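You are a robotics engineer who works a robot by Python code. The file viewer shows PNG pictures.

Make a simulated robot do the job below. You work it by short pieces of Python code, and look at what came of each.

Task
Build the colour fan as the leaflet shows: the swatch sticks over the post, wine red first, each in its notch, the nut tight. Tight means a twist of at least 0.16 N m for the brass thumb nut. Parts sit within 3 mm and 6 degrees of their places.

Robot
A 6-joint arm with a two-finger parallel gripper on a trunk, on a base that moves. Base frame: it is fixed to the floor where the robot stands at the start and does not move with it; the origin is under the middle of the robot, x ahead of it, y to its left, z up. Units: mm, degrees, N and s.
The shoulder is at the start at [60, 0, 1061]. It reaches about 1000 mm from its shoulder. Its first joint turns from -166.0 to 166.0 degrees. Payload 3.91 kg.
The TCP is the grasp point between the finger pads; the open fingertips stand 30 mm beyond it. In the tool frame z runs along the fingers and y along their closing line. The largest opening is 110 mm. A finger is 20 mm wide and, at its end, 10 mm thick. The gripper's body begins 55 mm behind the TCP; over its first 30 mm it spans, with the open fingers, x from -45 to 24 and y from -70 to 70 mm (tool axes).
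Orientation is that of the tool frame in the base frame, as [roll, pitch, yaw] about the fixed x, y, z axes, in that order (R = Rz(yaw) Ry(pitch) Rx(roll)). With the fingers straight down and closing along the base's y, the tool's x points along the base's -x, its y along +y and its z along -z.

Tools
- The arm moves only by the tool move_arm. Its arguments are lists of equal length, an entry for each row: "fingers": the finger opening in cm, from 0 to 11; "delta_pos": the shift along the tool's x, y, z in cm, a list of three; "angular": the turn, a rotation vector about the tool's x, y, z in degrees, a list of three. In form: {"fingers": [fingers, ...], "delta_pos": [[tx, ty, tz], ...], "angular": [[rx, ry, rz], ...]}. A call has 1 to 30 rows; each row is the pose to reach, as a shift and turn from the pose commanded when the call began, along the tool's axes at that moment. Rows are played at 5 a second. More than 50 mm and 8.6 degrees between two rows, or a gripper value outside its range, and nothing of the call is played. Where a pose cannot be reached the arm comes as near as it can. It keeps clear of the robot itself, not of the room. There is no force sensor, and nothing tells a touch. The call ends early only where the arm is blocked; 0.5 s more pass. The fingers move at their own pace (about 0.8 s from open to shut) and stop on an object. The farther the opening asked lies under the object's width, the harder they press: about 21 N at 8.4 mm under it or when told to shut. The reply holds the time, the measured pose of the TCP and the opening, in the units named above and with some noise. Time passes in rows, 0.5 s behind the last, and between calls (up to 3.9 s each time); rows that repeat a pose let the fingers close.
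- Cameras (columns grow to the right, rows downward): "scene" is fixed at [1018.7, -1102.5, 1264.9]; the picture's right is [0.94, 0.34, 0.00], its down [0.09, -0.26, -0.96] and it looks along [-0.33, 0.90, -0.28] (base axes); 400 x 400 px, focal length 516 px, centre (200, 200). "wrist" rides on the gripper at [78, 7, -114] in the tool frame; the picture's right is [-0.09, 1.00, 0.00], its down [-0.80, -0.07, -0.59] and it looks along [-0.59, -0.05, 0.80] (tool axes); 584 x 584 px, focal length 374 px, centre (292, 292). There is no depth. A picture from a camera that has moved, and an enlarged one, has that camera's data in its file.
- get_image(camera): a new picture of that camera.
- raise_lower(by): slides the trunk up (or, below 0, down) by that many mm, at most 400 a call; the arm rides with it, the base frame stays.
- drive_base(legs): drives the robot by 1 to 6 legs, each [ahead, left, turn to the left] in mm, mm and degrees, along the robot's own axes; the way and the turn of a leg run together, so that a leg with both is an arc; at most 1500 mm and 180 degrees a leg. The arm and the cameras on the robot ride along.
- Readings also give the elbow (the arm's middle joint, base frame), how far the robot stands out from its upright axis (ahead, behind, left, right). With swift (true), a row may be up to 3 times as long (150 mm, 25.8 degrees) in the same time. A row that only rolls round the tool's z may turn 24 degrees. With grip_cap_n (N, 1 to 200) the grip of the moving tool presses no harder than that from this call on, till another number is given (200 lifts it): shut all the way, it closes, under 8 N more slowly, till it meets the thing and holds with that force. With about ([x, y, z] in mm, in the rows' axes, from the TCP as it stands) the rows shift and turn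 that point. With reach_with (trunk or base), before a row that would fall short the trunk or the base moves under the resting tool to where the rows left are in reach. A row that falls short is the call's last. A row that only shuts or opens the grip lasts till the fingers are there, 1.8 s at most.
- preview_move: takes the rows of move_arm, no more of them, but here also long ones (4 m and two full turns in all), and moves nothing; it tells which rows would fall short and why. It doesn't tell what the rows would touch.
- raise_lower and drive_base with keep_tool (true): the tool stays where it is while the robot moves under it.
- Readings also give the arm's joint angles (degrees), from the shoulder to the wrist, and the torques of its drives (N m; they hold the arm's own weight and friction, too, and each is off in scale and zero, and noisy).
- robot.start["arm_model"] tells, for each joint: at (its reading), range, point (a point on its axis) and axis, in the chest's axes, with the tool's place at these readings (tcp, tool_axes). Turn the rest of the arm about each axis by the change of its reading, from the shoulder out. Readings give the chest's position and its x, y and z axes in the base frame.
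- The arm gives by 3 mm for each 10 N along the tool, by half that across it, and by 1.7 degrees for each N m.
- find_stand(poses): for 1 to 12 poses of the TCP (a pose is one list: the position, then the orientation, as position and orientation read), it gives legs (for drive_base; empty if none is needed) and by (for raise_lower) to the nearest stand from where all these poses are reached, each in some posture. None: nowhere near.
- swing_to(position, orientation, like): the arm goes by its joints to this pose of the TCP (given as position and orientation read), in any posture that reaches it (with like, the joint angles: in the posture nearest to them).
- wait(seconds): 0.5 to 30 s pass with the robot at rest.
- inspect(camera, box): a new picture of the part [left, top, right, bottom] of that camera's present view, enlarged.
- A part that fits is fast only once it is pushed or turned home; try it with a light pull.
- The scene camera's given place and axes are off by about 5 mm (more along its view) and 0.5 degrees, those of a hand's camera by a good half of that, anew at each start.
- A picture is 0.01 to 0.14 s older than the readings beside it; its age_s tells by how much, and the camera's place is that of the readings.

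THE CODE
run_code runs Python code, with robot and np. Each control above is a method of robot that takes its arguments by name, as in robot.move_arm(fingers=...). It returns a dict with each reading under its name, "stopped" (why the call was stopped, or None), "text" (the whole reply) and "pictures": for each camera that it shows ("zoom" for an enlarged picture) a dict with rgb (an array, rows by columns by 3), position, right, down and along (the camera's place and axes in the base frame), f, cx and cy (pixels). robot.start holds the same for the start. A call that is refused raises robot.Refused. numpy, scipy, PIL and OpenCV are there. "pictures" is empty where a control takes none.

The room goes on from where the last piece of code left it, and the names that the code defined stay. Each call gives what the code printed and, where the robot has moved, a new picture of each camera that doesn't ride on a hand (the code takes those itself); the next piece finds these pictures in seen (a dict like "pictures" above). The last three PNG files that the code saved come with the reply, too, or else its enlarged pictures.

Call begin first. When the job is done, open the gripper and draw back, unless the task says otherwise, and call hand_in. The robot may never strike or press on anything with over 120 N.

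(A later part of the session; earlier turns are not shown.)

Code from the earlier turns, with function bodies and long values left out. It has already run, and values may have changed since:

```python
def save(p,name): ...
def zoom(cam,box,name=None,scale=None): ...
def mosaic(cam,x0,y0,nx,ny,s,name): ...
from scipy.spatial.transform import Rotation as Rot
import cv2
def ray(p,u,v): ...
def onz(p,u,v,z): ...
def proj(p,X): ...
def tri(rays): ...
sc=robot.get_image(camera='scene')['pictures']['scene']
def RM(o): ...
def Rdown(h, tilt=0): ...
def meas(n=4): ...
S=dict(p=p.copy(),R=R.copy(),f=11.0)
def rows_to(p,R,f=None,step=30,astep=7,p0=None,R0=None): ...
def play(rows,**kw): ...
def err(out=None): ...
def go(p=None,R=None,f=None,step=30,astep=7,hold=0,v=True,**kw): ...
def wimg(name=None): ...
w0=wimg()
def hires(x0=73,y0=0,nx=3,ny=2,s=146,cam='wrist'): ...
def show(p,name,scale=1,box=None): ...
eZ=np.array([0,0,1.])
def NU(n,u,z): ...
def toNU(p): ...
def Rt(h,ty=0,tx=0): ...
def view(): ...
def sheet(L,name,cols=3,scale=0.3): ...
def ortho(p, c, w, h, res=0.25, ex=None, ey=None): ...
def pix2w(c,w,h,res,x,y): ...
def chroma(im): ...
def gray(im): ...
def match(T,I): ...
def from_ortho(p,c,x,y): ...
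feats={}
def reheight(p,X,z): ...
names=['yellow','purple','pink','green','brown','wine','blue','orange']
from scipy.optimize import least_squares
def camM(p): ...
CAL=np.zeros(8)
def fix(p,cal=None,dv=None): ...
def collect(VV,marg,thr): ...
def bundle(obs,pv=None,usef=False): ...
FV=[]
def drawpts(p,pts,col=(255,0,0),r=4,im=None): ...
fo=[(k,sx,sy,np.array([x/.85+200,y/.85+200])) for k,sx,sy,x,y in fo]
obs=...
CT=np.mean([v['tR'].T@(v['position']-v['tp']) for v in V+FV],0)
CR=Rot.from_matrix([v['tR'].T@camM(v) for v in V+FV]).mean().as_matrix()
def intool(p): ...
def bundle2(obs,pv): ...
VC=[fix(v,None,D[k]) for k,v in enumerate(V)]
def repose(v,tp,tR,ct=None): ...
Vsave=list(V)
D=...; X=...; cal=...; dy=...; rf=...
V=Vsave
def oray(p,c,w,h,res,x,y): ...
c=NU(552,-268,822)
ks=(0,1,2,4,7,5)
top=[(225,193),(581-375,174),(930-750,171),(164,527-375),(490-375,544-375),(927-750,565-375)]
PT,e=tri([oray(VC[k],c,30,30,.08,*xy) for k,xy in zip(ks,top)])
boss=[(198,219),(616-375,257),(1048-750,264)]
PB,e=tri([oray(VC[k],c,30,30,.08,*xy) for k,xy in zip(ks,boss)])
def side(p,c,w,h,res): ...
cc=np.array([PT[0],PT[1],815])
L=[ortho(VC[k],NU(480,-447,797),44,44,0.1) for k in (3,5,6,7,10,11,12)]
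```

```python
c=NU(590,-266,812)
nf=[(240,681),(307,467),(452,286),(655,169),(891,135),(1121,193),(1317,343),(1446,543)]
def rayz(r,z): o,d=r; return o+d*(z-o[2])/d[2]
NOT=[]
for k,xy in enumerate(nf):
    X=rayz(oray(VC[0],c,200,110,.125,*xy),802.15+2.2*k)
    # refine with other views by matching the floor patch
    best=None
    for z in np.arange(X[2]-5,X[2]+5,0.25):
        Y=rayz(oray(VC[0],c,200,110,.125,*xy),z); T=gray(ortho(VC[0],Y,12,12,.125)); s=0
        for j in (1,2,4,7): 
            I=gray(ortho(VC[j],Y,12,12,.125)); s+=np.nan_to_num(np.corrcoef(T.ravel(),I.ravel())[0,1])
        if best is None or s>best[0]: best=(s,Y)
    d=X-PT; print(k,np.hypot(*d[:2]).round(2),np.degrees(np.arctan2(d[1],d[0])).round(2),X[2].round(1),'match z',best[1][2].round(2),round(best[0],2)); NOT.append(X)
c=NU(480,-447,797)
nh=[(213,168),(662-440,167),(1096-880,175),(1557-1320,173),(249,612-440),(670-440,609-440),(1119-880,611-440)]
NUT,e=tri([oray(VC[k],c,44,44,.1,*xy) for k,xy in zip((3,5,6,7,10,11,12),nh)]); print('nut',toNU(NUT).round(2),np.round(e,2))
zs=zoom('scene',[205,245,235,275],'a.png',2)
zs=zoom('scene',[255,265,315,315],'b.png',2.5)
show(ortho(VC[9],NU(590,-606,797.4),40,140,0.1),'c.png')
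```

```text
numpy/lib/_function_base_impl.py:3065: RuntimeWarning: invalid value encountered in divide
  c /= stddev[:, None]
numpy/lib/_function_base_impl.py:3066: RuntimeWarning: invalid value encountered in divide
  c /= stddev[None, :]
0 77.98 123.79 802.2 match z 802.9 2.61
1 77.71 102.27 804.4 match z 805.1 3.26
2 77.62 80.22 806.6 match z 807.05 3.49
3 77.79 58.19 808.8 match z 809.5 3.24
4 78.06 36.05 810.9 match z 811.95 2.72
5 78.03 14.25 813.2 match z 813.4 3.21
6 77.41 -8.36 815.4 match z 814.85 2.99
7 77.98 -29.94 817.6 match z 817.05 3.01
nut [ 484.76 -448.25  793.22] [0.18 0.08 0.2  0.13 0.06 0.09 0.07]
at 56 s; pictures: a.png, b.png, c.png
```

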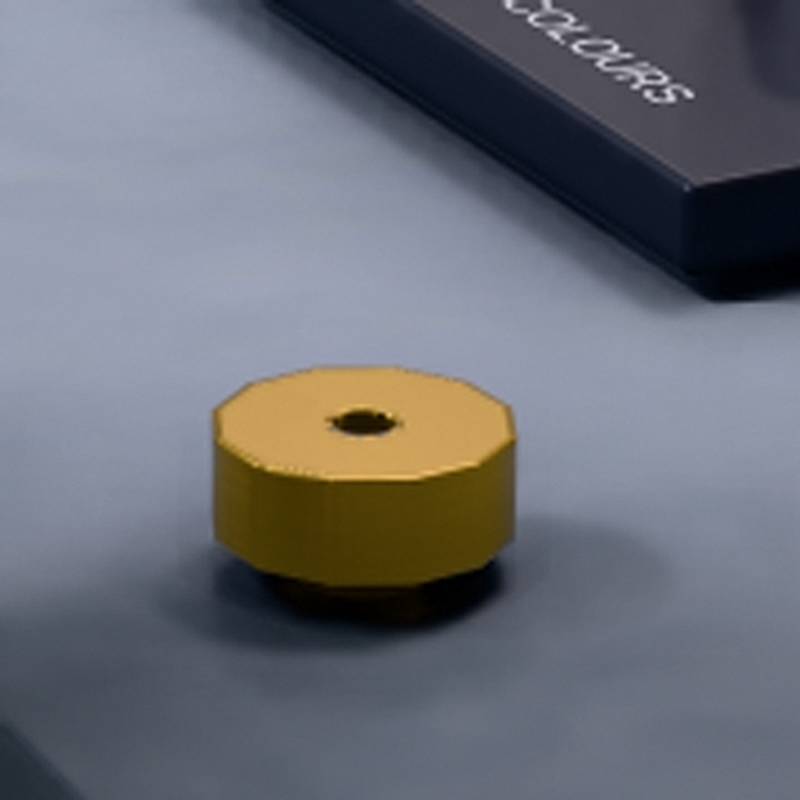

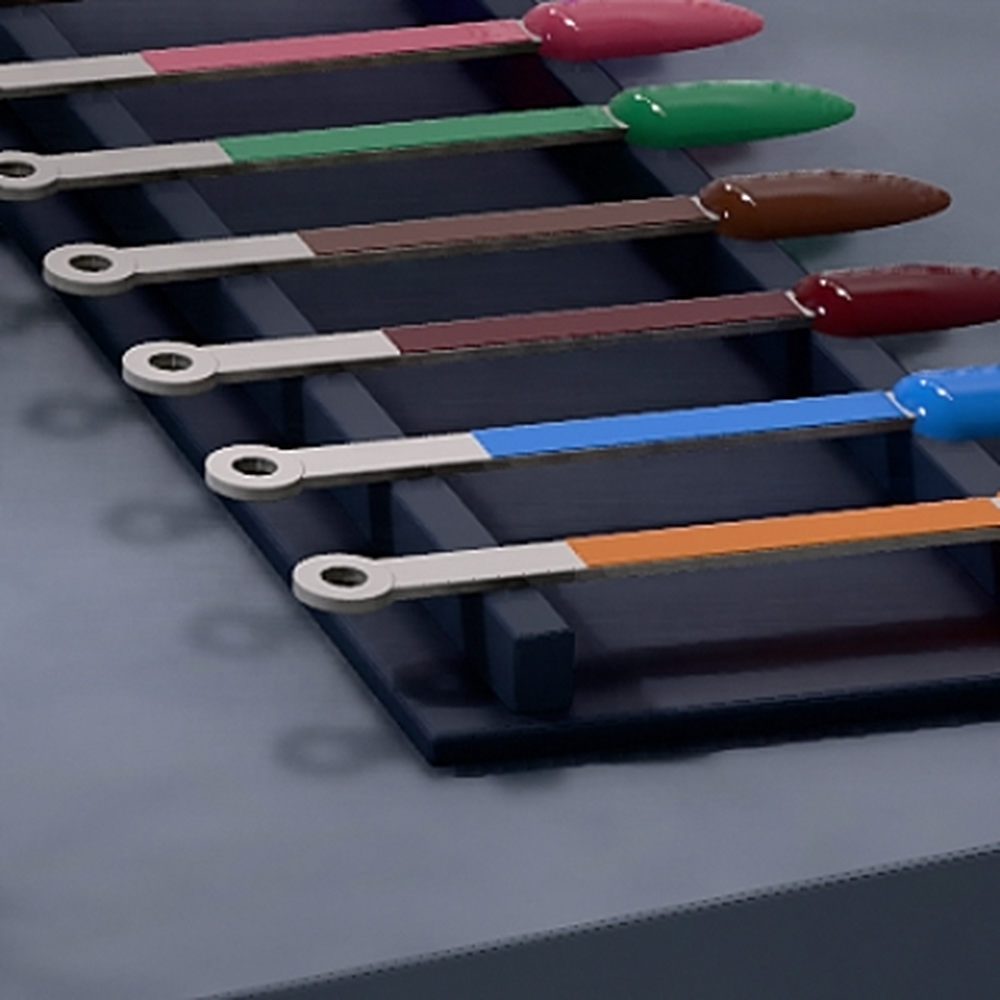

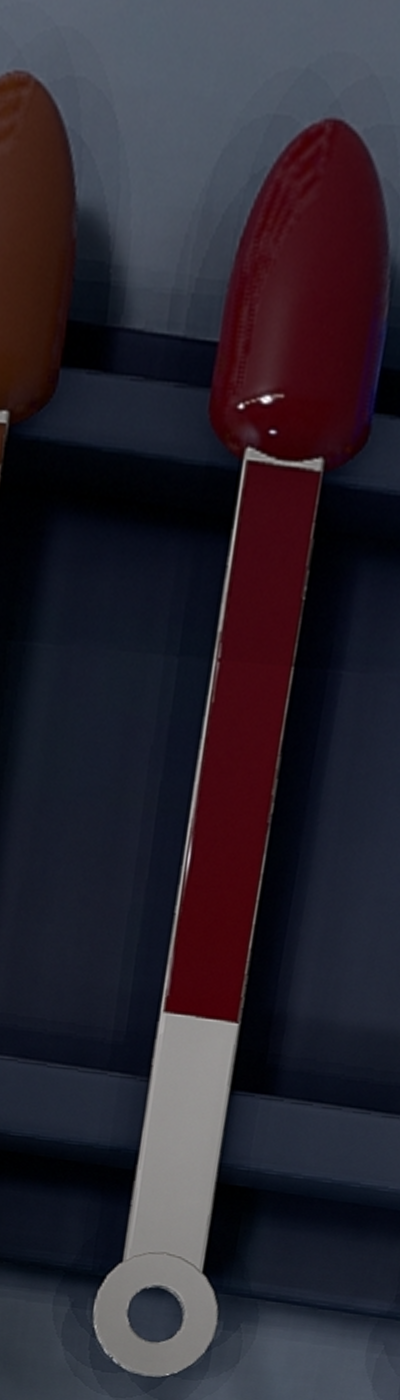

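```python
E=np.mean([v['tp']-v['cmd'][0] for v in V],0); ER=Rot.from_matrix([v['tR']@v['cmd'][1].T for v in V]).mean()
print(E,np.degrees(ER.as_rotvec()))
S['p']=S['p']+E; S['R']=ER.as_matrix()@S['R']
def dirv(h): return np.array([np.cos(np.radians(h)),np.sin(np.radians(h)),0])
ZS=797.4; GR=60.; HS=32.7
ring0=NU(528.6,-601.6,ZS); stepv=(feats['blue']['X']-feats['purple']['X'])/5; stepv[2]=0
RING={nm:ring0+(i-5)*stepv for i,nm in enumerate(names)}
print(np.linalg.norm(stepv),np.degrees(np.arctan2(stepv[1],stepv[0]))+90)
def snap(x0=195,y0=0,nx=2,ny=3,s=98):
    h=hires(x0,y0,nx,ny,s); o=S['last']; h['tp']=np.array(o['position']);h['tR']=RM(o['orientation']);h['cmd']=(S['p'].copy(),S['R'].copy()); return h
def tcam(h): return fix(intool(h))
eX=np.array([1.,0,0]);eY=np.array([0,1.,0])
def tortho(h,c,w,hh,res): return ortho(tcam(h),c,w,hh,res,eY,-eX)   # right=+y tool, down=-x tool
def tpix(c,w,hh,res,x,y): return np.array(c,float)+(x*res-w/2)*eY-(y*res-hh/2)*eX
def grid(im,c,w,hh,res,step=10):
    im=im.copy()
    for yv in np.arange(np.ceil((c[1]-w/2)/step)*step,c[1]+w/2,step):
        x=int((yv-c[1]+w/2)/res); cv2.line(im,(x,0),(x,im.shape[0] if abs(yv)<1e-6 else 15),(255,255,0),1)
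    for xv in np.arange(np.ceil((c[0]-hh/2)/step)*step,c[0]+hh/2,step):
        y=int((c[0]+hh/2-xv)/res); cv2.line(im,(0,y),(15,y),(255,255,0),1); cv2.putText(im,'%g'%xv,(17,y+4),0,0.45,(255,255,0))
    return im
print('cam in tool',tcam(V[0])['position'])
g=RING['wine']+GR*dirv(HS)
go([g[0],g[1],880],Rt(HS),f=2.0)
go([g[0],g[1],842],step=15,hold=1)
h=snap()
zt=842-ZS
show(grid(tortho(h,[30,0,zt],60,100,0.1),[30,0,zt],60,100,0.1),'a.png')
```

```text
[-2.69151372  1.43928766  0.62307692] [-0.13615114  0.02169513 -0.03301329]
32.05376641281193 32.51592800208182
cam in tool [  72.40336781    5.11536602 -109.3197326 ]
at [847.8, -71.5, 878.4] [179.8, 0.0, -147.0] err [ 3.13 -0.83 -1.6 ] [0.17 0.11 0.3 ] 19.7 t 58.4
at [847.6, -70.8, 841.3] [179.8, 0.0, -147.0] err [ 2.93 -0.13 -0.7 ] [0.17 0.11 0.3 ] 19.7 t 59.6
at 60 s; pictures: scene, a.png
```

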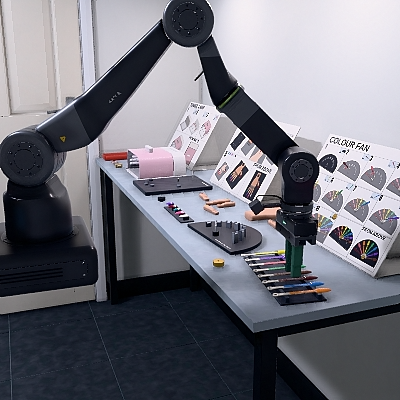

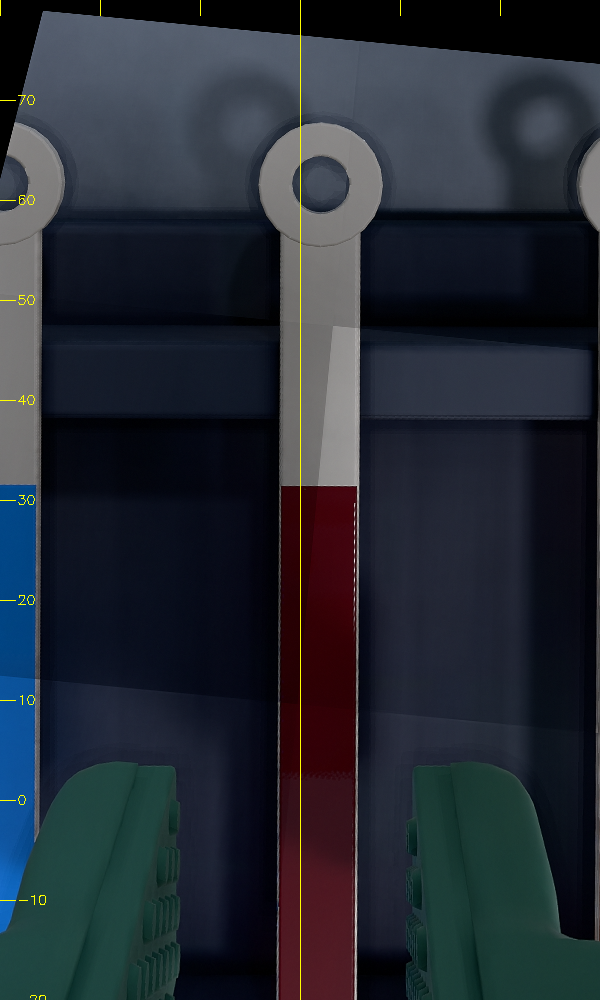

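```python
from scipy.ndimage import map_coordinates, gaussian_filter
def snap_at(Xt,s=98):
    u,v=proj(tcam(w0),np.array(Xt,float)); x0=int(np.clip(round(u-s/2),0,584-s)); y0=int(np.clip(round(v-s/2),0,584-s))
    return snap(x0,y0,1,1,s)
def circfit(G,c0,r0,sign,res,span=0.8,angs=None,it=3):
    # G gray ortho; c0 px; r0 mm; sign=+1: brighter outside, -1: darker outside, 0: any
    angs=np.radians(np.arange(0,360,4)) if angs is None else np.radians(angs)
    c=np.array(c0,float); r=r0/res
    for k in range(it):
        rr=r+np.arange(-span/res,span/res+.01,0.25)
        xs=c[0]+np.cos(angs)[:,None]*rr; ys=c[1]+np.sin(angs)[:,None]*rr
        P=map_coordinates(G,[ys-.5,xs-.5],order=1); Dv=np.gradient(P,axis=1); Dv=Dv*sign if sign else abs(Dv)
        i=Dv.argmax(1); pts=np.stack([xs[np.arange(len(i)),i],ys[np.arange(len(i)),i]],1)
        s=least_squares(lambda q:np.hypot(*(pts-q[:2]).T)-q[2],[*c,r],loss='cauchy',f_scale=0.05/res)
        c,r=s.x[:2],s.x[2]; span=max(0.3,span*0.5)
    return c,r*res,float(np.median(abs(s.fun))*res)
def ring_in(im,res):
    G=gaussian_filter(im.min(2).astype(np.float32),0.08/res)
    n=int(7.4/res); yy,xx=np.mgrid[-n:n+1,-n:n+1]*res; rr=np.hypot(xx,yy)
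    T=(((rr<6.2)&(rr>2.85))|((abs(xx)<4)&(yy>3))).astype(np.float32)
    dx,dy,s=match(T,G); c0=(im.shape[1]/2+dx,im.shape[0]/2+dy)
    co,ro,eo=circfit(G,c0,6.2,-1,res,angs=np.arange(140,401,3))
    ci,ri,ei=circfit(G,co,2.85,1,res,span=0.5)
    return co,ro,eo,ci,ri,ei,s
def ring_tool(zt,guess=(60,0),h=None):
    c=[guess[0],guess[1],zt]; h=snap_at(c) if h is None else h
    im=tortho(h,c,26,26,0.05); co,ro,eo,ci,ri,ei,s=ring_in(im,0.05)
    return dict(X=tpix(c,26,26,.05,*co),ro=ro,eo=eo,Xi=tpix(c,26,26,.05,*ci),ri=ri,ei=ei,s=s,im=im,h=h)
def pr(d): print({k:np.round(v,3).tolist() for k,v in d.items() if k not in('im','h')})
for k,nm in [(9,'wine'),(9,'blue'),(9,'brown'),(8,'pink'),(8,'purple'),(8,'yellow'),(12,'yellow')]:
    im=ortho(VC[k],RING[nm],26,26,0.05,dirv(HS-90),-dirv(HS)); im=im[::-1,::-1].copy(); print(nm,[np.round(x,3) for x in ring_in(im,0.05)])
d=ring_tool(44.6); pr(d)
tgt=S['p']+S['R']@np.array([d['X'][0]-GR,d['X'][1],0])
go(tgt,Rt(HS-0.2))
d=ring_tool(44.6); pr(d)
go(S['p']-[0,0,17],step=6,hold=1)
d=ring_tool(27.6); pr(d)
h=snap(); show(grid(tortho(h,[30,0,27.6],60,100,0.1),[30,0,27.6],60,100,0.1),'a.png')
zs=zoom('scene',[265,255,315,305],'b.png',2.5)
```

```text
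wine [array([261.357, 258.502]), np.float64(6.2), np.float64(0.035), array([261.252, 258.339]), np.float64(2.774), np.float64(0.048), np.float64(0.939)]
blue [array([267.673, 262.719]), np.float64(6.334), np.float64(0.038), array([267.943, 260.328]), np.float64(2.675), np.float64(0.043), np.float64(0.919)]
brown [array([255.789, 255.967]), np.float64(6.205), np.float64(0.036), array([255.55 , 255.751]), np.float64(2.744), np.float64(0.039), np.float64(0.935)]
pink [array([252.393, 252.921]), np.float64(6.176), np.float64(0.024), array([252.498, 252.522]), np.float64(2.856), np.float64(0.014), np.float64(0.938)]
purple [array([250.249, 250.65 ]), np.float64(6.173), np.float64(0.025), array([250.638, 250.102]), np.float64(2.869), np.float64(0.017), np.float64(0.925)]
yellow [array([247.687, 248.358]), np.float64(6.166), np.float64(0.013), array([248.497, 246.902]), np.float64(2.878), np.float64(0.026), np.float64(0.89)]
yellow [array([246.324, 248.111]), np.float64(6.162), np.float64(0.024), array([246.589, 246.776]), np.float64(2.877), np.float64(0.023), np.float64(0.895)]
{'X': [61.517, 2.07, 44.6], 'ro': 6.193, 'eo': 0.013, 'Xi': [61.583, 2.092, 44.6], 'ri': 2.828, 'ei': 0.014, 's': 0.906}
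at [844.5, -70.6, 841.0] [179.8, 0.0, -147.4] err [ 2.23 -0.85 -1.  ] [0.17 0.11 0.1 ] 19.7 t 60.0
{'X': [59.95, -1.557, 44.6], 'ro': 6.193, 'eo': 0.014, 'Xi': [60.009, -1.529, 44.6], 'ri': 2.807, 'ei': 0.024, 's': 0.899}
at [842.5, -70.3, 823.8] [179.7, 0.0, -147.4] err [ 0.23 -0.55 -1.2 ] [0.25 0.16 0.1 ] 19.7 t 61.0
{'X': [58.423, -2.004, 27.6], 'ro': 6.2, 'eo': 0.024, 'Xi': [58.487, -1.974, 27.6], 'ri': 2.789, 'ei': 0.025, 's': 0.902}
at 61 s; pictures: scene, a.png, b.png
```

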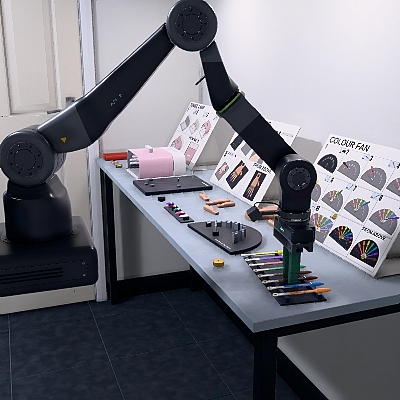

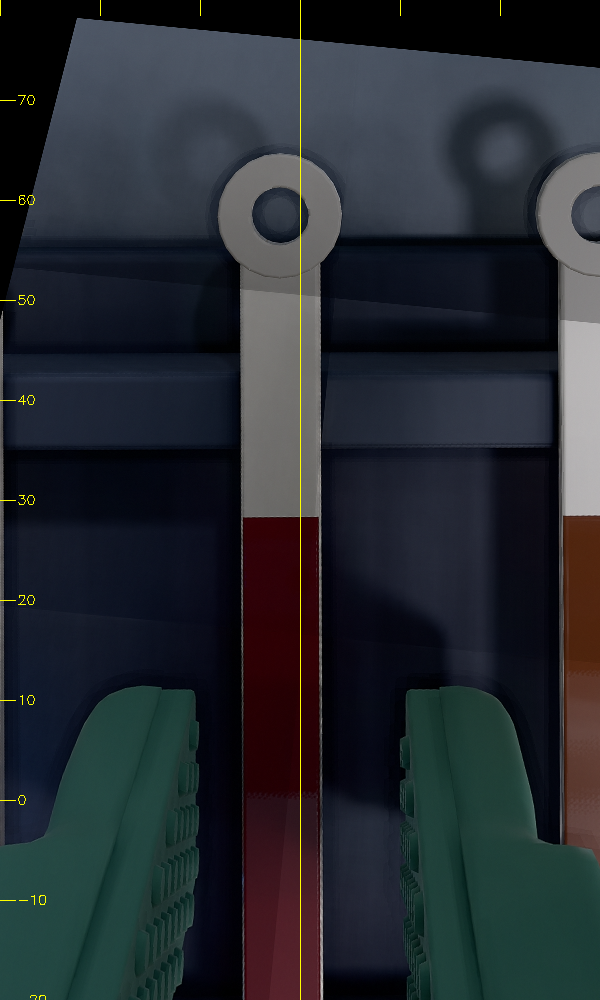

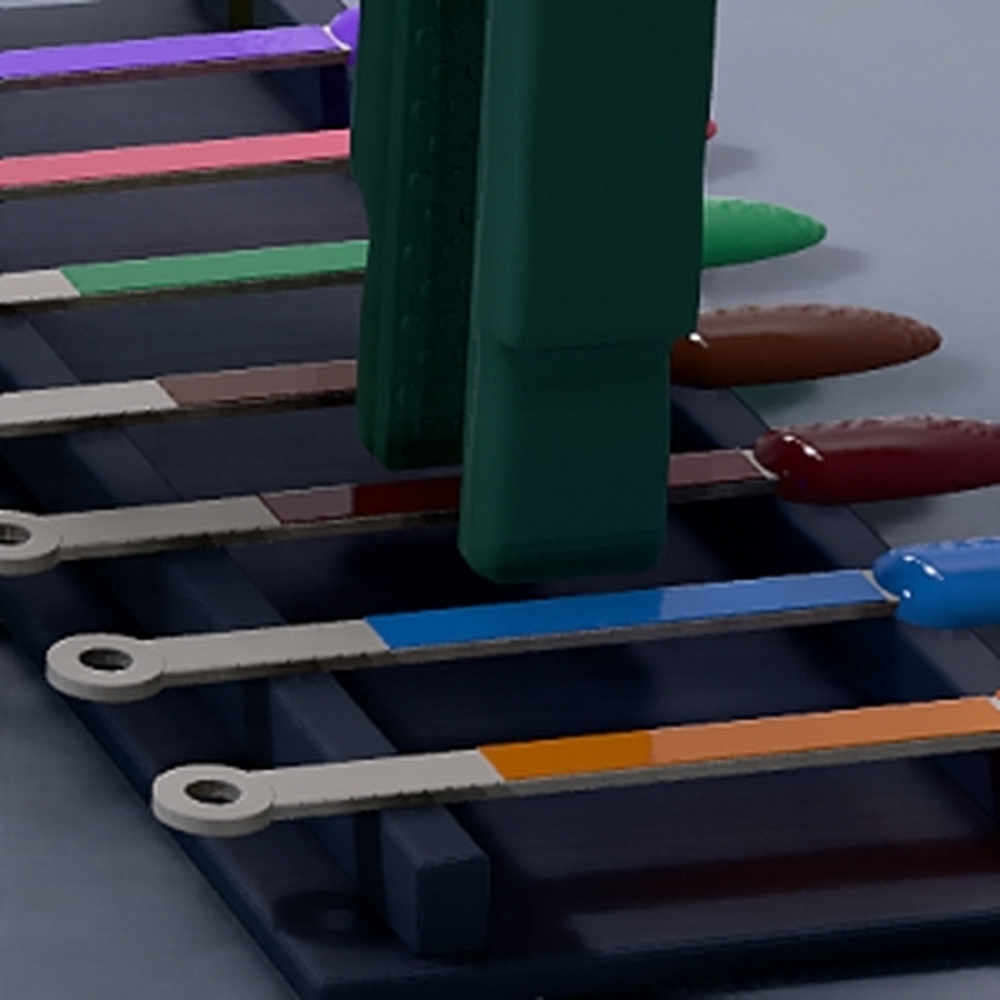

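```python
RO=6.19
def ring3(zt,guess=(60,0)):
    d=ring_tool(zt,guess); C=tcam(w0)['position']
    d['P']=C+(d['X']-C)*RO/d['ro']; return d
go(S['p']+[0,0,15],step=8,hold=1,v=False)
p0=S['p'].copy()
def tst(dx,dy,dz=0,wait=0):
    go(p0+S['R']@np.array([dx,dy,dz]),v=False,hold=wait)
    d=ring3(42.6+0-dz,(60-dx,-dy)); o=S['last']
    print((dx,dy,dz),'ring+cmd',(d['P']+[dx,dy,dz]).round(2),'meas-cmd(tool)',(S['R'].T@(np.array(o['position'])-S['p'])).round(2),err()[1])
for a in [(0,0),(0,0),(0,.5),(0,1),(0,1.5),(0,2),(0,1.5),(0,1),(0,.5),(0,0),(0,-.5),(0,-1),(0,-2),(0,-3),(0,-3,0,10),(.5,-3),(1,-3),(2,-3),(1.5,-3),(1,-3),(0,-3),(-1,-3),(-2,-3)]: tst(*a)
```

```text
(0, 0, 0) ring+cmd [58.94 -3.46 43.2 ] meas-cmd(tool) [-0.26  0.36 -0.2 ] [0.17 0.11 0.1 ]
(0, 0, 0) ring+cmd [58.94 -3.48 43.28] meas-cmd(tool) [-0.26  0.36 -0.2 ] [0.17 0.11 0.1 ]
(0, 0.5, 0) ring+cmd [59.78 -2.53 43.41] meas-cmd(tool) [-1.98 -0.05 -1.  ] [0.17 0.11 0.1 ]
(0, 1, 0) ring+cmd [59.9  -2.63 43.39] meas-cmd(tool) [-2.07  0.7  -1.2 ] [0.17 0.11 0.1 ]
(0, 1.5, 0) ring+cmd [60.09 -2.92 43.46] meas-cmd(tool) [-0.83 -0.43  0.2 ] [0.17 0.11 0.1 ]
(0, 2, 0) ring+cmd [60.21 -3.08 42.54] meas-cmd(tool) [-2.23  1.26  0.9 ] [0.17 0.11 0.1 ]
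(0, 1.5, 0) ring+cmd [60.18 -3.63 42.46] meas-cmd(tool) [-2.18  1.67  0.8 ] [0.17 0.11 0.1 ]
(0, 1, 0) ring+cmd [60.25 -4.47 43.77] meas-cmd(tool) [-2.45  2.24 -1.3 ] [0.17 0.11 0.1 ]
(0, 0.5, 0) ring+cmd [60.09 -4.71 42.8 ] meas-cmd(tool) [-2.44  1.79 -0.8 ] [0.17 0.11 0.1 ]
(0, 0, 0) ring+cmd [60.06 -5.03 42.96] meas-cmd(tool) [-2.34  2.12 -0.9 ] [0.17 0.11 0.1 ]
(0, -0.5, 0) ring+cmd [59.66 -4.05 43.15] meas-cmd(tool) [-1.12  0.91 -0.9 ] [0.17 0.11 0.1 ]
(0, -1, 0) ring+cmd [59.72 -4.59 43.26] meas-cmd(tool) [-1.18  1.49 -0.9 ] [0.17 0.11 0.1 ]
(0, -2, 0) ring+cmd [59.15 -3.25 43.54] meas-cmd(tool) [-1.08  0.3  -0.1 ] [0.25 0.16 0.1 ]
(0, -3, 0) ring+cmd [59.82 -2.72 43.7 ] meas-cmd(tool) [-0.75  0.21 -0.3 ] [0.17 0.11 0.1 ]
(0, -3, 0) ring+cmd [59.86 -2.81 43.66] meas-cmd(tool) [-0.8   0.29 -0.3 ] [0.17 0.11 0.1 ]
(0.5, -3, 0) ring+cmd [60.35 -2.8  43.67] meas-cmd(tool) [-1.3   0.29 -0.3 ] [0.17 0.11 0.1 ]
(1, -3, 0) ring+cmd [60.1  -3.67 42.63] meas-cmd(tool) [-0.71  0.63  1.2 ] [0.17 0.11 0.1 ]
(2, -3, 0) ring+cmd [60.11 -3.61 42.73] meas-cmd(tool) [-1.44  1.51  0.5 ] [0.17 0.11 0.1 ]
(1.5, -3, 0) ring+cmd [59.58 -3.57 42.75] meas-cmd(tool) [-0.94  1.51  0.5 ] [0.17 0.11 0.1 ]
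(1, -3, 0) ring+cmd [59.06 -3.57 42.74] meas-cmd(tool) [-0.44  1.51  0.5 ] [0.17 0.11 0.1 ]
(0, -3, 0) ring+cmd [58.87 -3.08 42.91] meas-cmd(tool) [ 0.04 -0.47 -0.2 ] [0.17 0.11 0.1 ]
(-1, -3, 0) ring+cmd [58.86 -3.12 42.19] meas-cmd(tool) [-1.1   0.29  1.4 ] [0.17 0.11 0.1 ]
(-2, -3, 0) ring+cmd [59.49 -3.25 43.08] meas-cmd(tool) [-0.84  0.89 -1.  ] [0.17 0.11 0.1 ]
at 74 s; pictures: scene, 249_zoom.png, 251_zoom.png, 253_zoom.png
```

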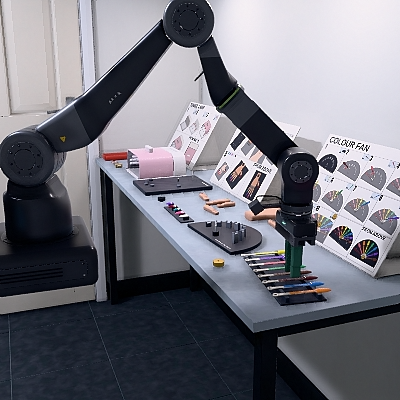

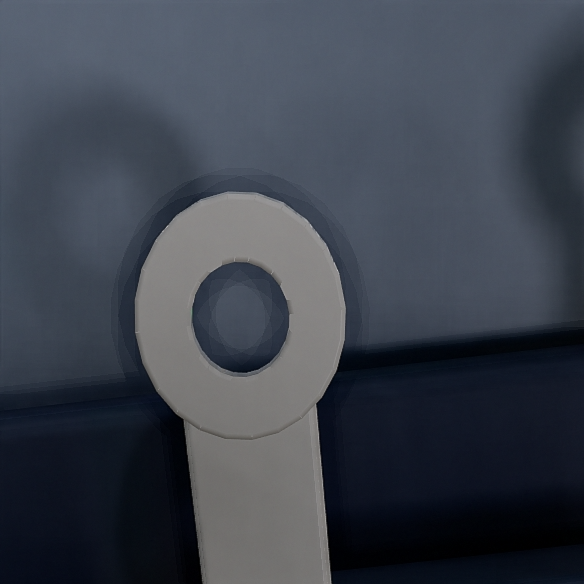

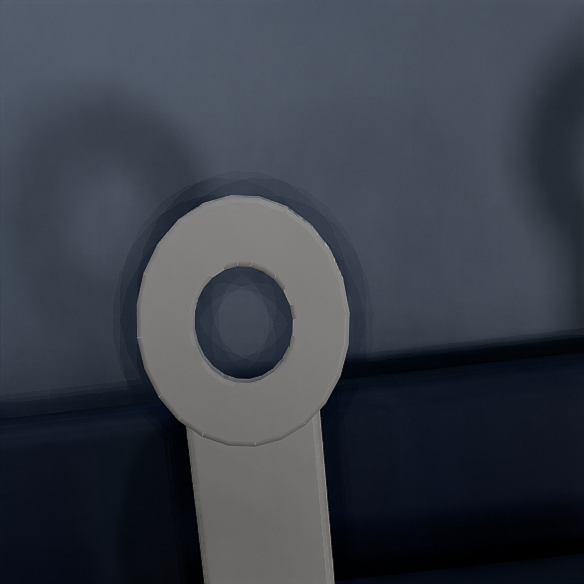

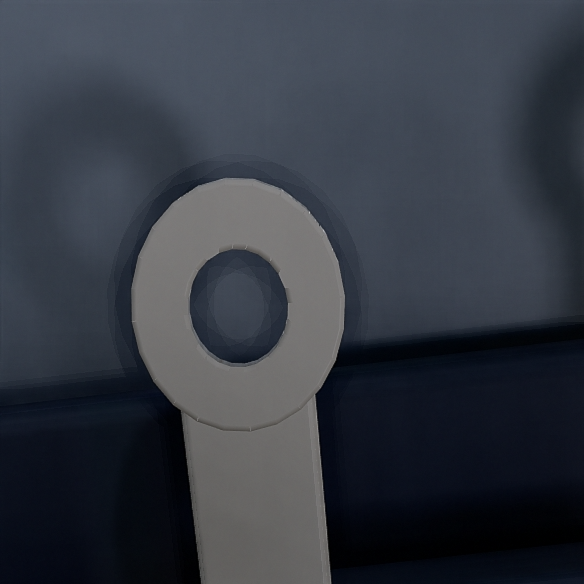

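```python
ZG=26.0
go(p0+S['R']@np.array([-0.3,-3.6,0]),v=False)
go(p0+S['R']@np.array([-0.3,-3.6,43.1-ZG]),step=6,hold=1)
d=ring3(ZG); pr(d)
o=go(f=0,hold=2)
d=ring3(ZG); pr(d)
go(S['p']+[0,0,10],step=5)
d=ring3(ZG); pr(d)
go(S['p']+[0,0,50],step=15)
d=ring3(ZG); pr(d)
h=snap(); show(grid(tortho(h,[30,0,ZG],60,100,0.1),[30,0,ZG],60,100,0.1),'a.png')
def szoom(X,s,name,scale=2):
    u,v=proj(sc,np.array(X)); x0=int(np.clip(u-s/2,0,400-s));y0=int(np.clip(v-s/2,0,400-s)); return zoom('scene',[x0,y0,x0+s,y0+s],name,scale)
zs=szoom(S['p']-[0,0,30],80,'b.png')
```

```text
at [843.9, -71.1, 822.3] [179.8, 0.0, -147.4] err [-0.56  1.52 -0.6 ] [0.17 0.11 0.1 ] 19.7 t 75.3
{'X': [59.353, -0.341, 26.0], 'ro': 6.184, 'eo': 0.014, 'Xi': [59.422, -0.316, 26.0], 'ri': 2.791, 'ei': 0.026, 's': 0.898, 'P': [59.34, -0.347, 26.132]}
at [844.1, -71.4, 822.3] [179.7, -0.1, -147.4] err [-0.36  1.22 -0.6 ] [0.2  0.25 0.1 ] 7.0 t 76.5
{'X': [59.202, -0.274, 26.0], 'ro': 6.223, 'eo': 0.022, 'Xi': [59.268, -0.235, 26.0], 'ri': 2.792, 'ei': 0.025, 's': 0.895, 'P': [59.272, -0.246, 25.283]}
at [844.8, -72.8, 833.0] [179.7, 0.0, -147.4] err [ 0.34 -0.18  0.1 ] [0.25 0.16 0.1 ] 7.0 t 77.4
{'X': [59.204, -0.225, 26.0], 'ro': 6.222, 'eo': 0.024, 'Xi': [59.275, -0.182, 26.0], 'ri': 2.795, 'ei': 0.024, 's': 0.883, 'P': [59.273, -0.198, 25.296]}
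at [846.3, -70.8, 883.1] [179.7, 0.0, -147.4] err [1.84 1.82 0.2 ] [0.25 0.16 0.1 ] 7.0 t 79.2
{'X': [59.198, -0.161, 26.0], 'ro': 6.226, 'eo': 0.025, 'Xi': [59.261, -0.13, 26.0], 'ri': 2.787, 'ei': 0.026, 's': 0.894, 'P': [59.273, -0.131, 25.225]}
at 79 s; pictures: scene, a.png, b.png
```

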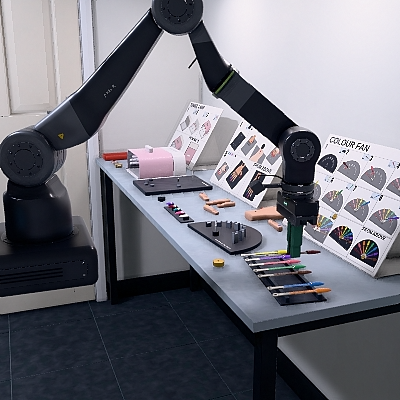

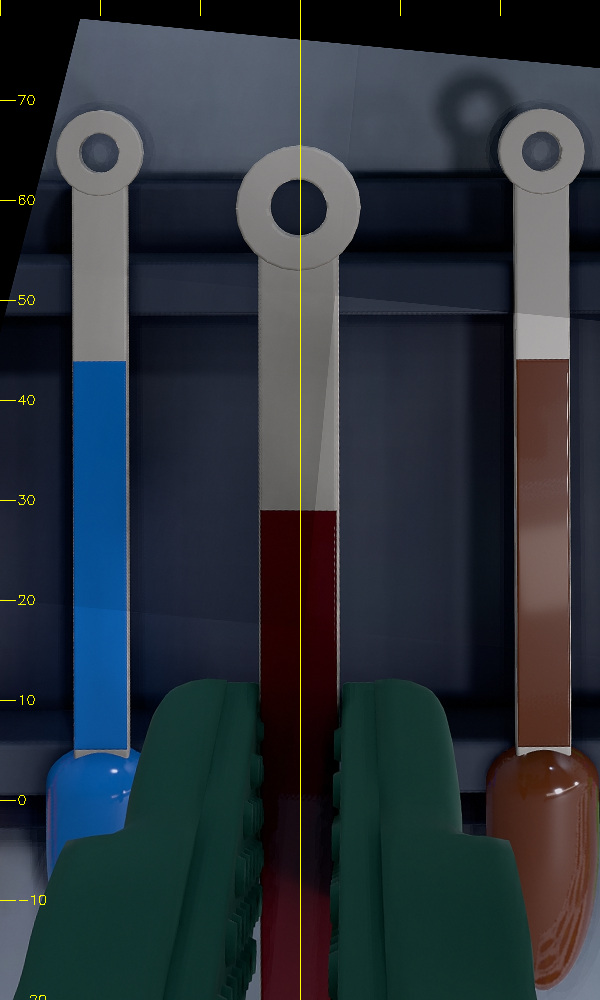

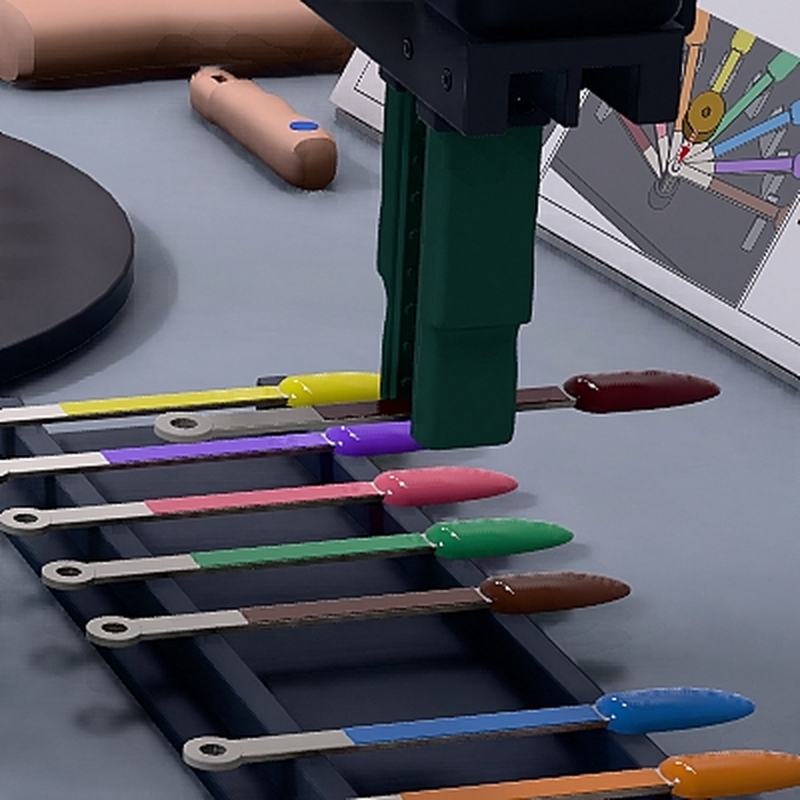

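```python
RP=d['P'].copy(); TH=2.2
ANG=[124-22*k for k in range(8)]
def pose_for(k,zbot,off=(0,0)):
    R=Rt(ANG[k]); P=np.array([PT[0]+off[0],PT[1]+off[1],zbot+TH]); return P-R@RP,R
p,R=pose_for(0,PT[2]+8)
go([p[0],p[1],890],R,step=30,astep=7)
go(p,R,step=10,hold=1)
d=ring3(RP[2]); pr(d)
show(d['im'],'a.png',1.5)
h=snap(); zt=S['p'][2]-PT[2]; show(grid(tortho(h,[30,0,zt],60,100,0.1),[30,0,zt],60,100,0.1),'c.png')
zs=szoom(PT+[0,20,0],66,'b.png')
```

```text
at [560.0, 207.4, 888.3] [179.9, -0.1, -55.9] err [ 0.96 -2.15 -1.7 ] [-0.14  0.03  0.1 ] 7.0 t 83.1
at [559.1, 209.5, 864.6] [179.9, -0.1, -55.9] err [ 0.06 -0.05 -1.11] [-0.14  0.03  0.1 ] 7.0 t 84.1
{'X': [59.274, -0.05, 25.225], 'ro': 6.184, 'eo': 0.025, 'Xi': [59.264, -0.053, 25.225], 'ri': 2.838, 'ei': 0.024, 's': 0.972, 'P': [59.262, -0.055, 25.348]}
at 84 s; pictures: scene, a.png, c.png, b.png
```

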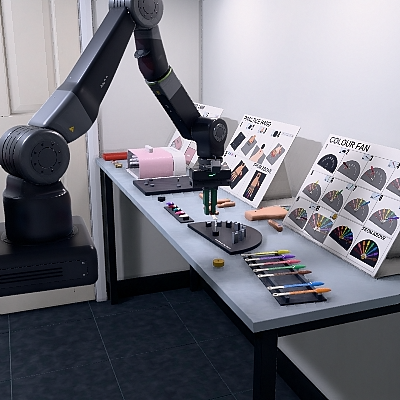

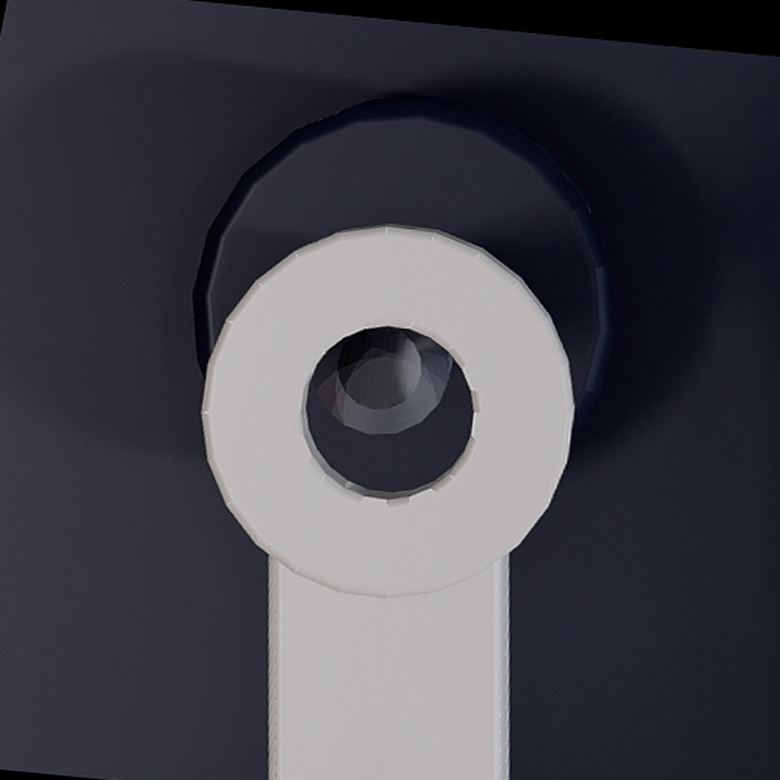

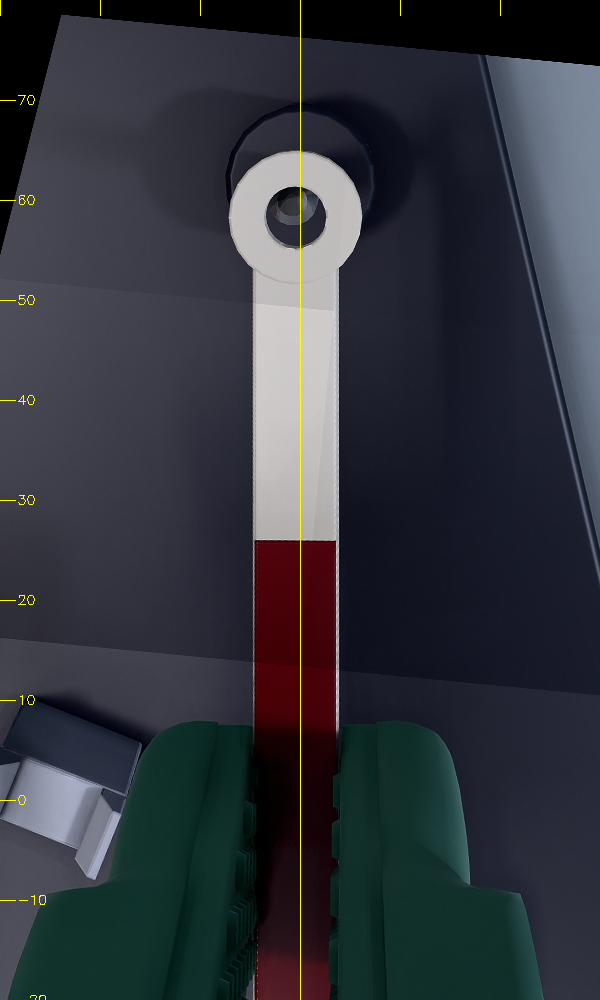

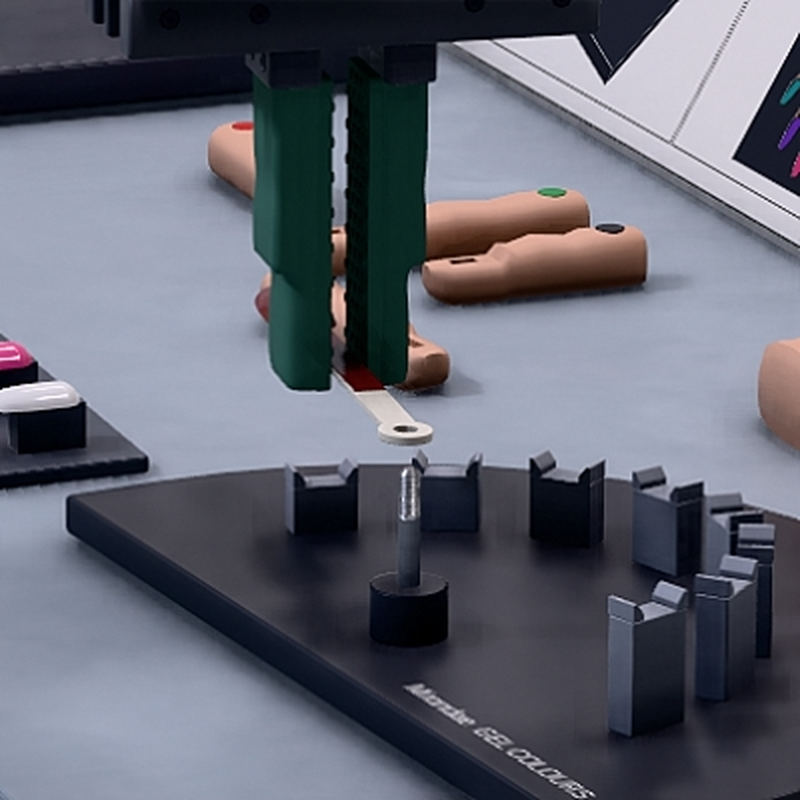

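```python
CC=tcam(w0)['position']
def post_in(d,zp,search=2.6,guess=None):
    # d: ring result; zp: tool z of the post's top. Returns post centre in tool frame
    h=d['h']; res=0.04; P=d['P']
    c=CC+(P-CC)*(zp-CC[2])/(P[2]-CC[2]); k=(zp-CC[2])/(P[2]-CC[2])
    im=tortho(h,c,12,12,res); G=gaussian_filter(np.log(im.astype(np.float32).mean(2)+8),1.2)
    gy,gx=np.gradient(G); N=im.shape[0]
    yy,xx=(np.mgrid[:N,:N]+.5-N/2)*res
    c2=CC+(P+[0,0,TH]-CC)*(zp-CC[2])/(P[2]+TH-CC[2])
    M=(np.hypot(xx,yy)<2.62*k)&(np.hypot(xx-(c2[1]-c[1]),yy+(c2[0]-c[0]))<2.62*k)
    mag=np.hypot(gx,gy); wgt=np.minimum(mag/0.02,1)*M
    c2t=(gx**2-gy**2)/(mag**2+1e-9)*wgt; s2t=2*gx*gy/(mag**2+1e-9)*wgt
    n=int(3.2/res); ky,kx=np.mgrid[-n:n+1,-n:n+1]*res
    sc_=0
    sh=(CC-c)*1.2/(zp+1.2-CC[2])
    for (r,ox,oy,w) in [(1.55,0,0,1.0),(2.47,sh[1],-sh[0],0.6)]:
        rr=np.hypot(kx-ox,ky-oy); th=np.arctan2(ky-oy,kx-ox); K=np.exp(-((rr-r)/0.06)**2/2); K=K/K.sum()*w
        sc_=sc_+cv2.filter2D(c2t.astype(np.float32),-1,(K*np.cos(2*th)).astype(np.float32))+cv2.filter2D(s2t.astype(np.float32),-1,(K*np.sin(2*th)).astype(np.float32))
    sc_[np.hypot(xx,yy)>search]=-1
    y,x=np.unravel_index(sc_.argmax(),sc_.shape)
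    X=tpix(c,12,12,res,x+.5,y+.5)
    vis=np.clip(im.astype(float)**0.7*5.3,0,255).astype(np.uint8); cv2.circle(vis,(int(x),int(y)),int(1.55/res),(255,0,0),1)
    return X,float(sc_.max()),vis
LOG=[]
def look(v=True):
    d=ring3(RP[2],RP[:2]); o=S['last']; z=(S['p'][2]+o['position'][2])/2
    gap=z-d['P'][2]-TH-PT[2]
    X,s,vis=post_in(d,max(z-PT[2],d['P'][2]-6)); e=(X-d['P'])[:2]; LOG.append(vis)
    if v: print('gap %.1f ring %s post-ring %s s %.2f'%(gap,d['P'].round(2),e.round(2),s))
    return e,s,d,gap
e,s,d,gap=look()
go(S['p']+S['R']@np.array([e[0]*.7,e[1]*.7,5]),step=5,v=False); e,s,d,gap=look()
for i in range(5):
    if np.hypot(*e)<0.35: break
    go(S['p']+S['R']@np.array([e[0]*.7,e[1]*.7,0]),v=False); e,s,d,gap=look()
sheet(LOG,'a.png',4,1)
zs=szoom(PT+[0,0,0],40,'b.png')
```

```text
gap 7.4 ring [ 5.927e+01 -5.000e-02  2.531e+01] post-ring [ 0.65 -0.71] s 0.56
gap 2.4 ring [ 5.926e+01 -5.000e-02  2.532e+01] post-ring [-0.11 -0.6 ] s 0.87
gap 2.7 ring [ 5.926e+01 -5.000e-02  2.533e+01] post-ring [-0.86 -0.17] s 0.96
gap 2.9 ring [ 5.926e+01 -5.000e-02  2.536e+01] post-ring [-0.03 -0.13] s 0.96
at 86 s; pictures: scene, a.png, b.png
```

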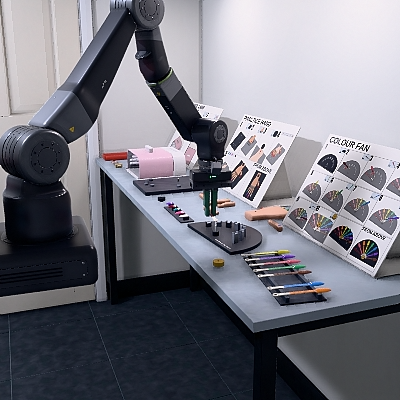

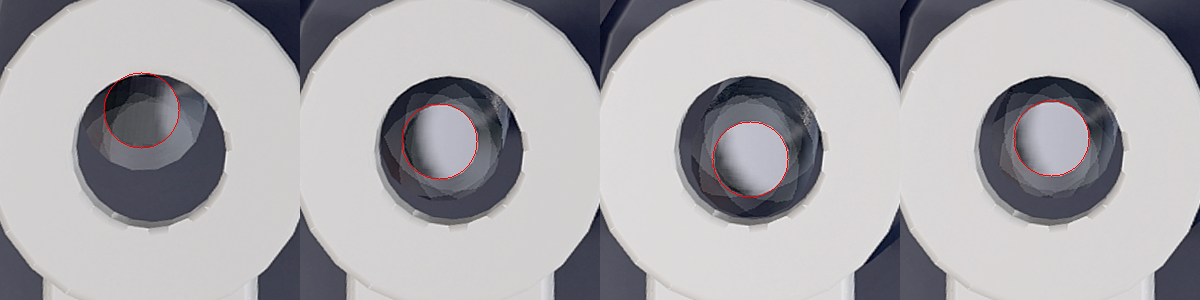

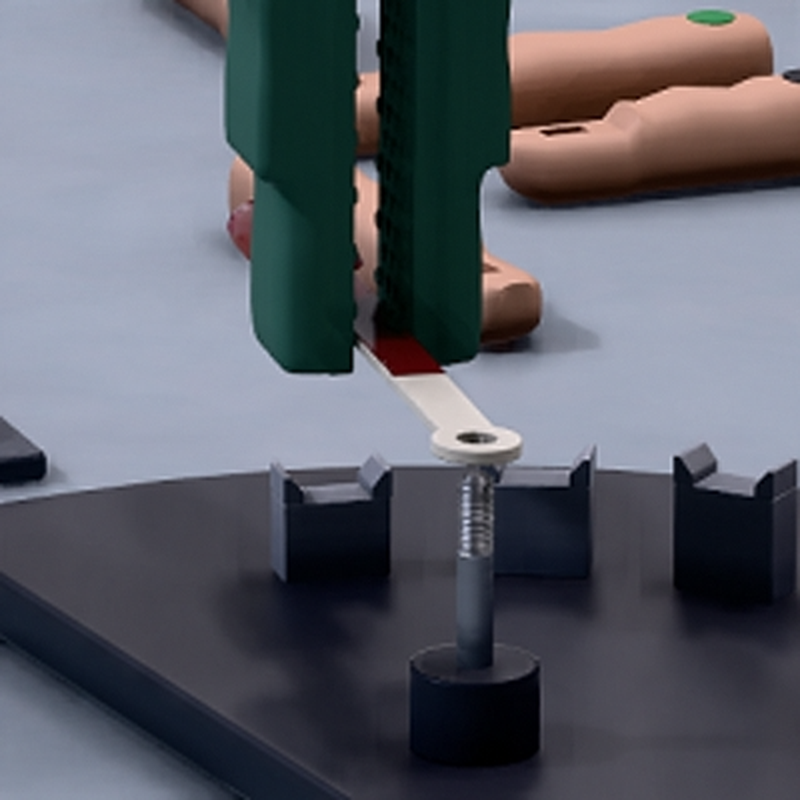

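```python
LOG=[]
for i in range(4):
    go(S['p']+S['R']@np.array([e[0]*.5,e[1]*.5,2]),v=False); e,s,d,gap=look()
    if np.linalg.norm(d['P']-RP)>1.0 or np.hypot(*e)>1.1: print('check'); break
sheet(LOG,'a.png',4,1)
zs=szoom(PT+[0,0,0],40,'b.png')
```

```text
gap 0.5 ring [ 5.926e+01 -4.000e-02  2.529e+01] post-ring [-0.21  0.52] s 0.94
gap -1.3 ring [ 5.926e+01 -4.000e-02  2.532e+01] post-ring [-0.46  1.07] s 0.80
check
at 87 s; pictures: scene, a.png, b.png
```

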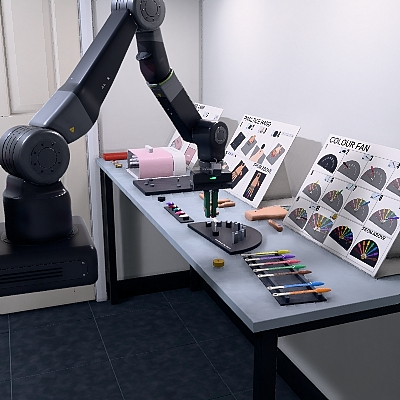

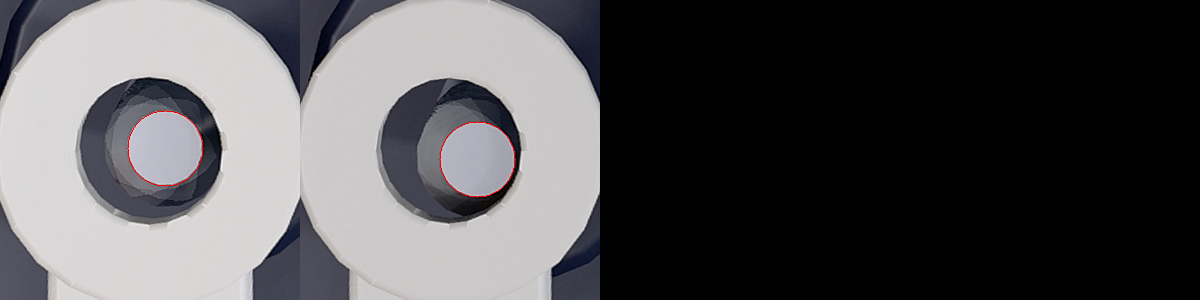

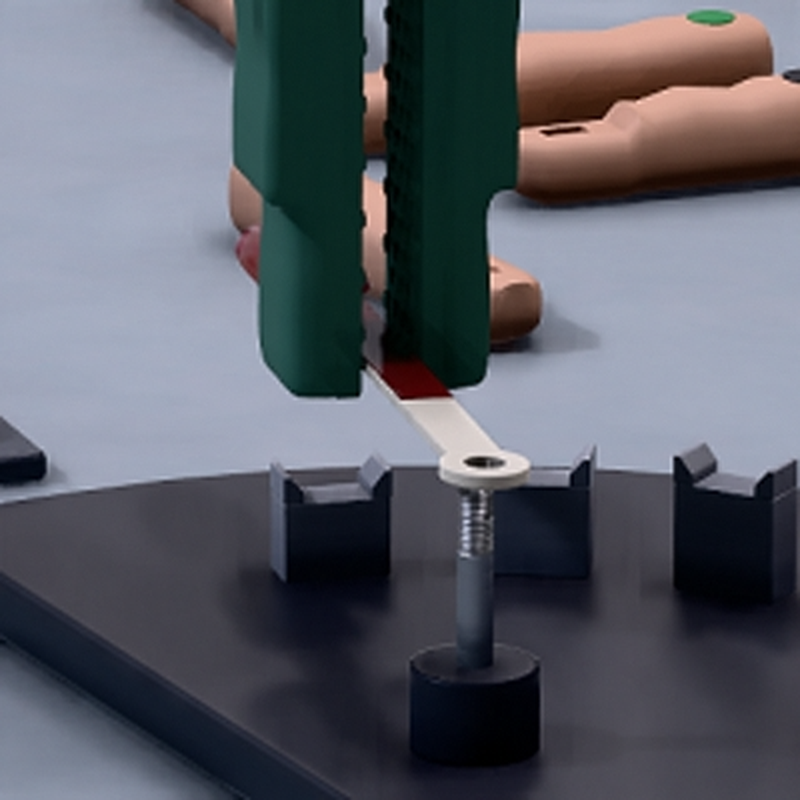

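```python
LOG=[]
for i in range(8):
    m=np.hypot(*e); dz=0 if m>0.7 else 1.5
    go(S['p']+S['R']@np.array([e[0]*.7,e[1]*.7,dz]),v=False); e,s,d,gap=look()
    if np.linalg.norm(d['P']-RP)>1.0 or np.hypot(*e)>1.6: print('check'); break
    if gap<-6: break
sheet(LOG,'a.png',4,1)
zs=szoom(PT+[0,0,0],40,'b.png')
```

```text
gap -1.6 ring [ 5.926e+01 -4.000e-02  2.532e+01] post-ring [-0.56  0.52] s 1.04
gap -1.2 ring [ 5.926e+01 -4.000e-02  2.530e+01] post-ring [0.4  0.22] s 1.07
gap -2.6 ring [ 5.926e+01 -3.000e-02  2.532e+01] post-ring [0.05 0.51] s 1.02
gap -4.2 ring [ 5.926e+01 -3.000e-02  2.529e+01] post-ring [ 0.05 -0.34] s 0.97
gap -5.4 ring [59.26 -0.09 25.31] post-ring [-0.26 -0.45] s 0.87
gap -7.1 ring [59.26 -0.18 25.26] post-ring [-0.58 -0.23] s 0.70
at 90 s; pictures: scene, a.png, b.png
```

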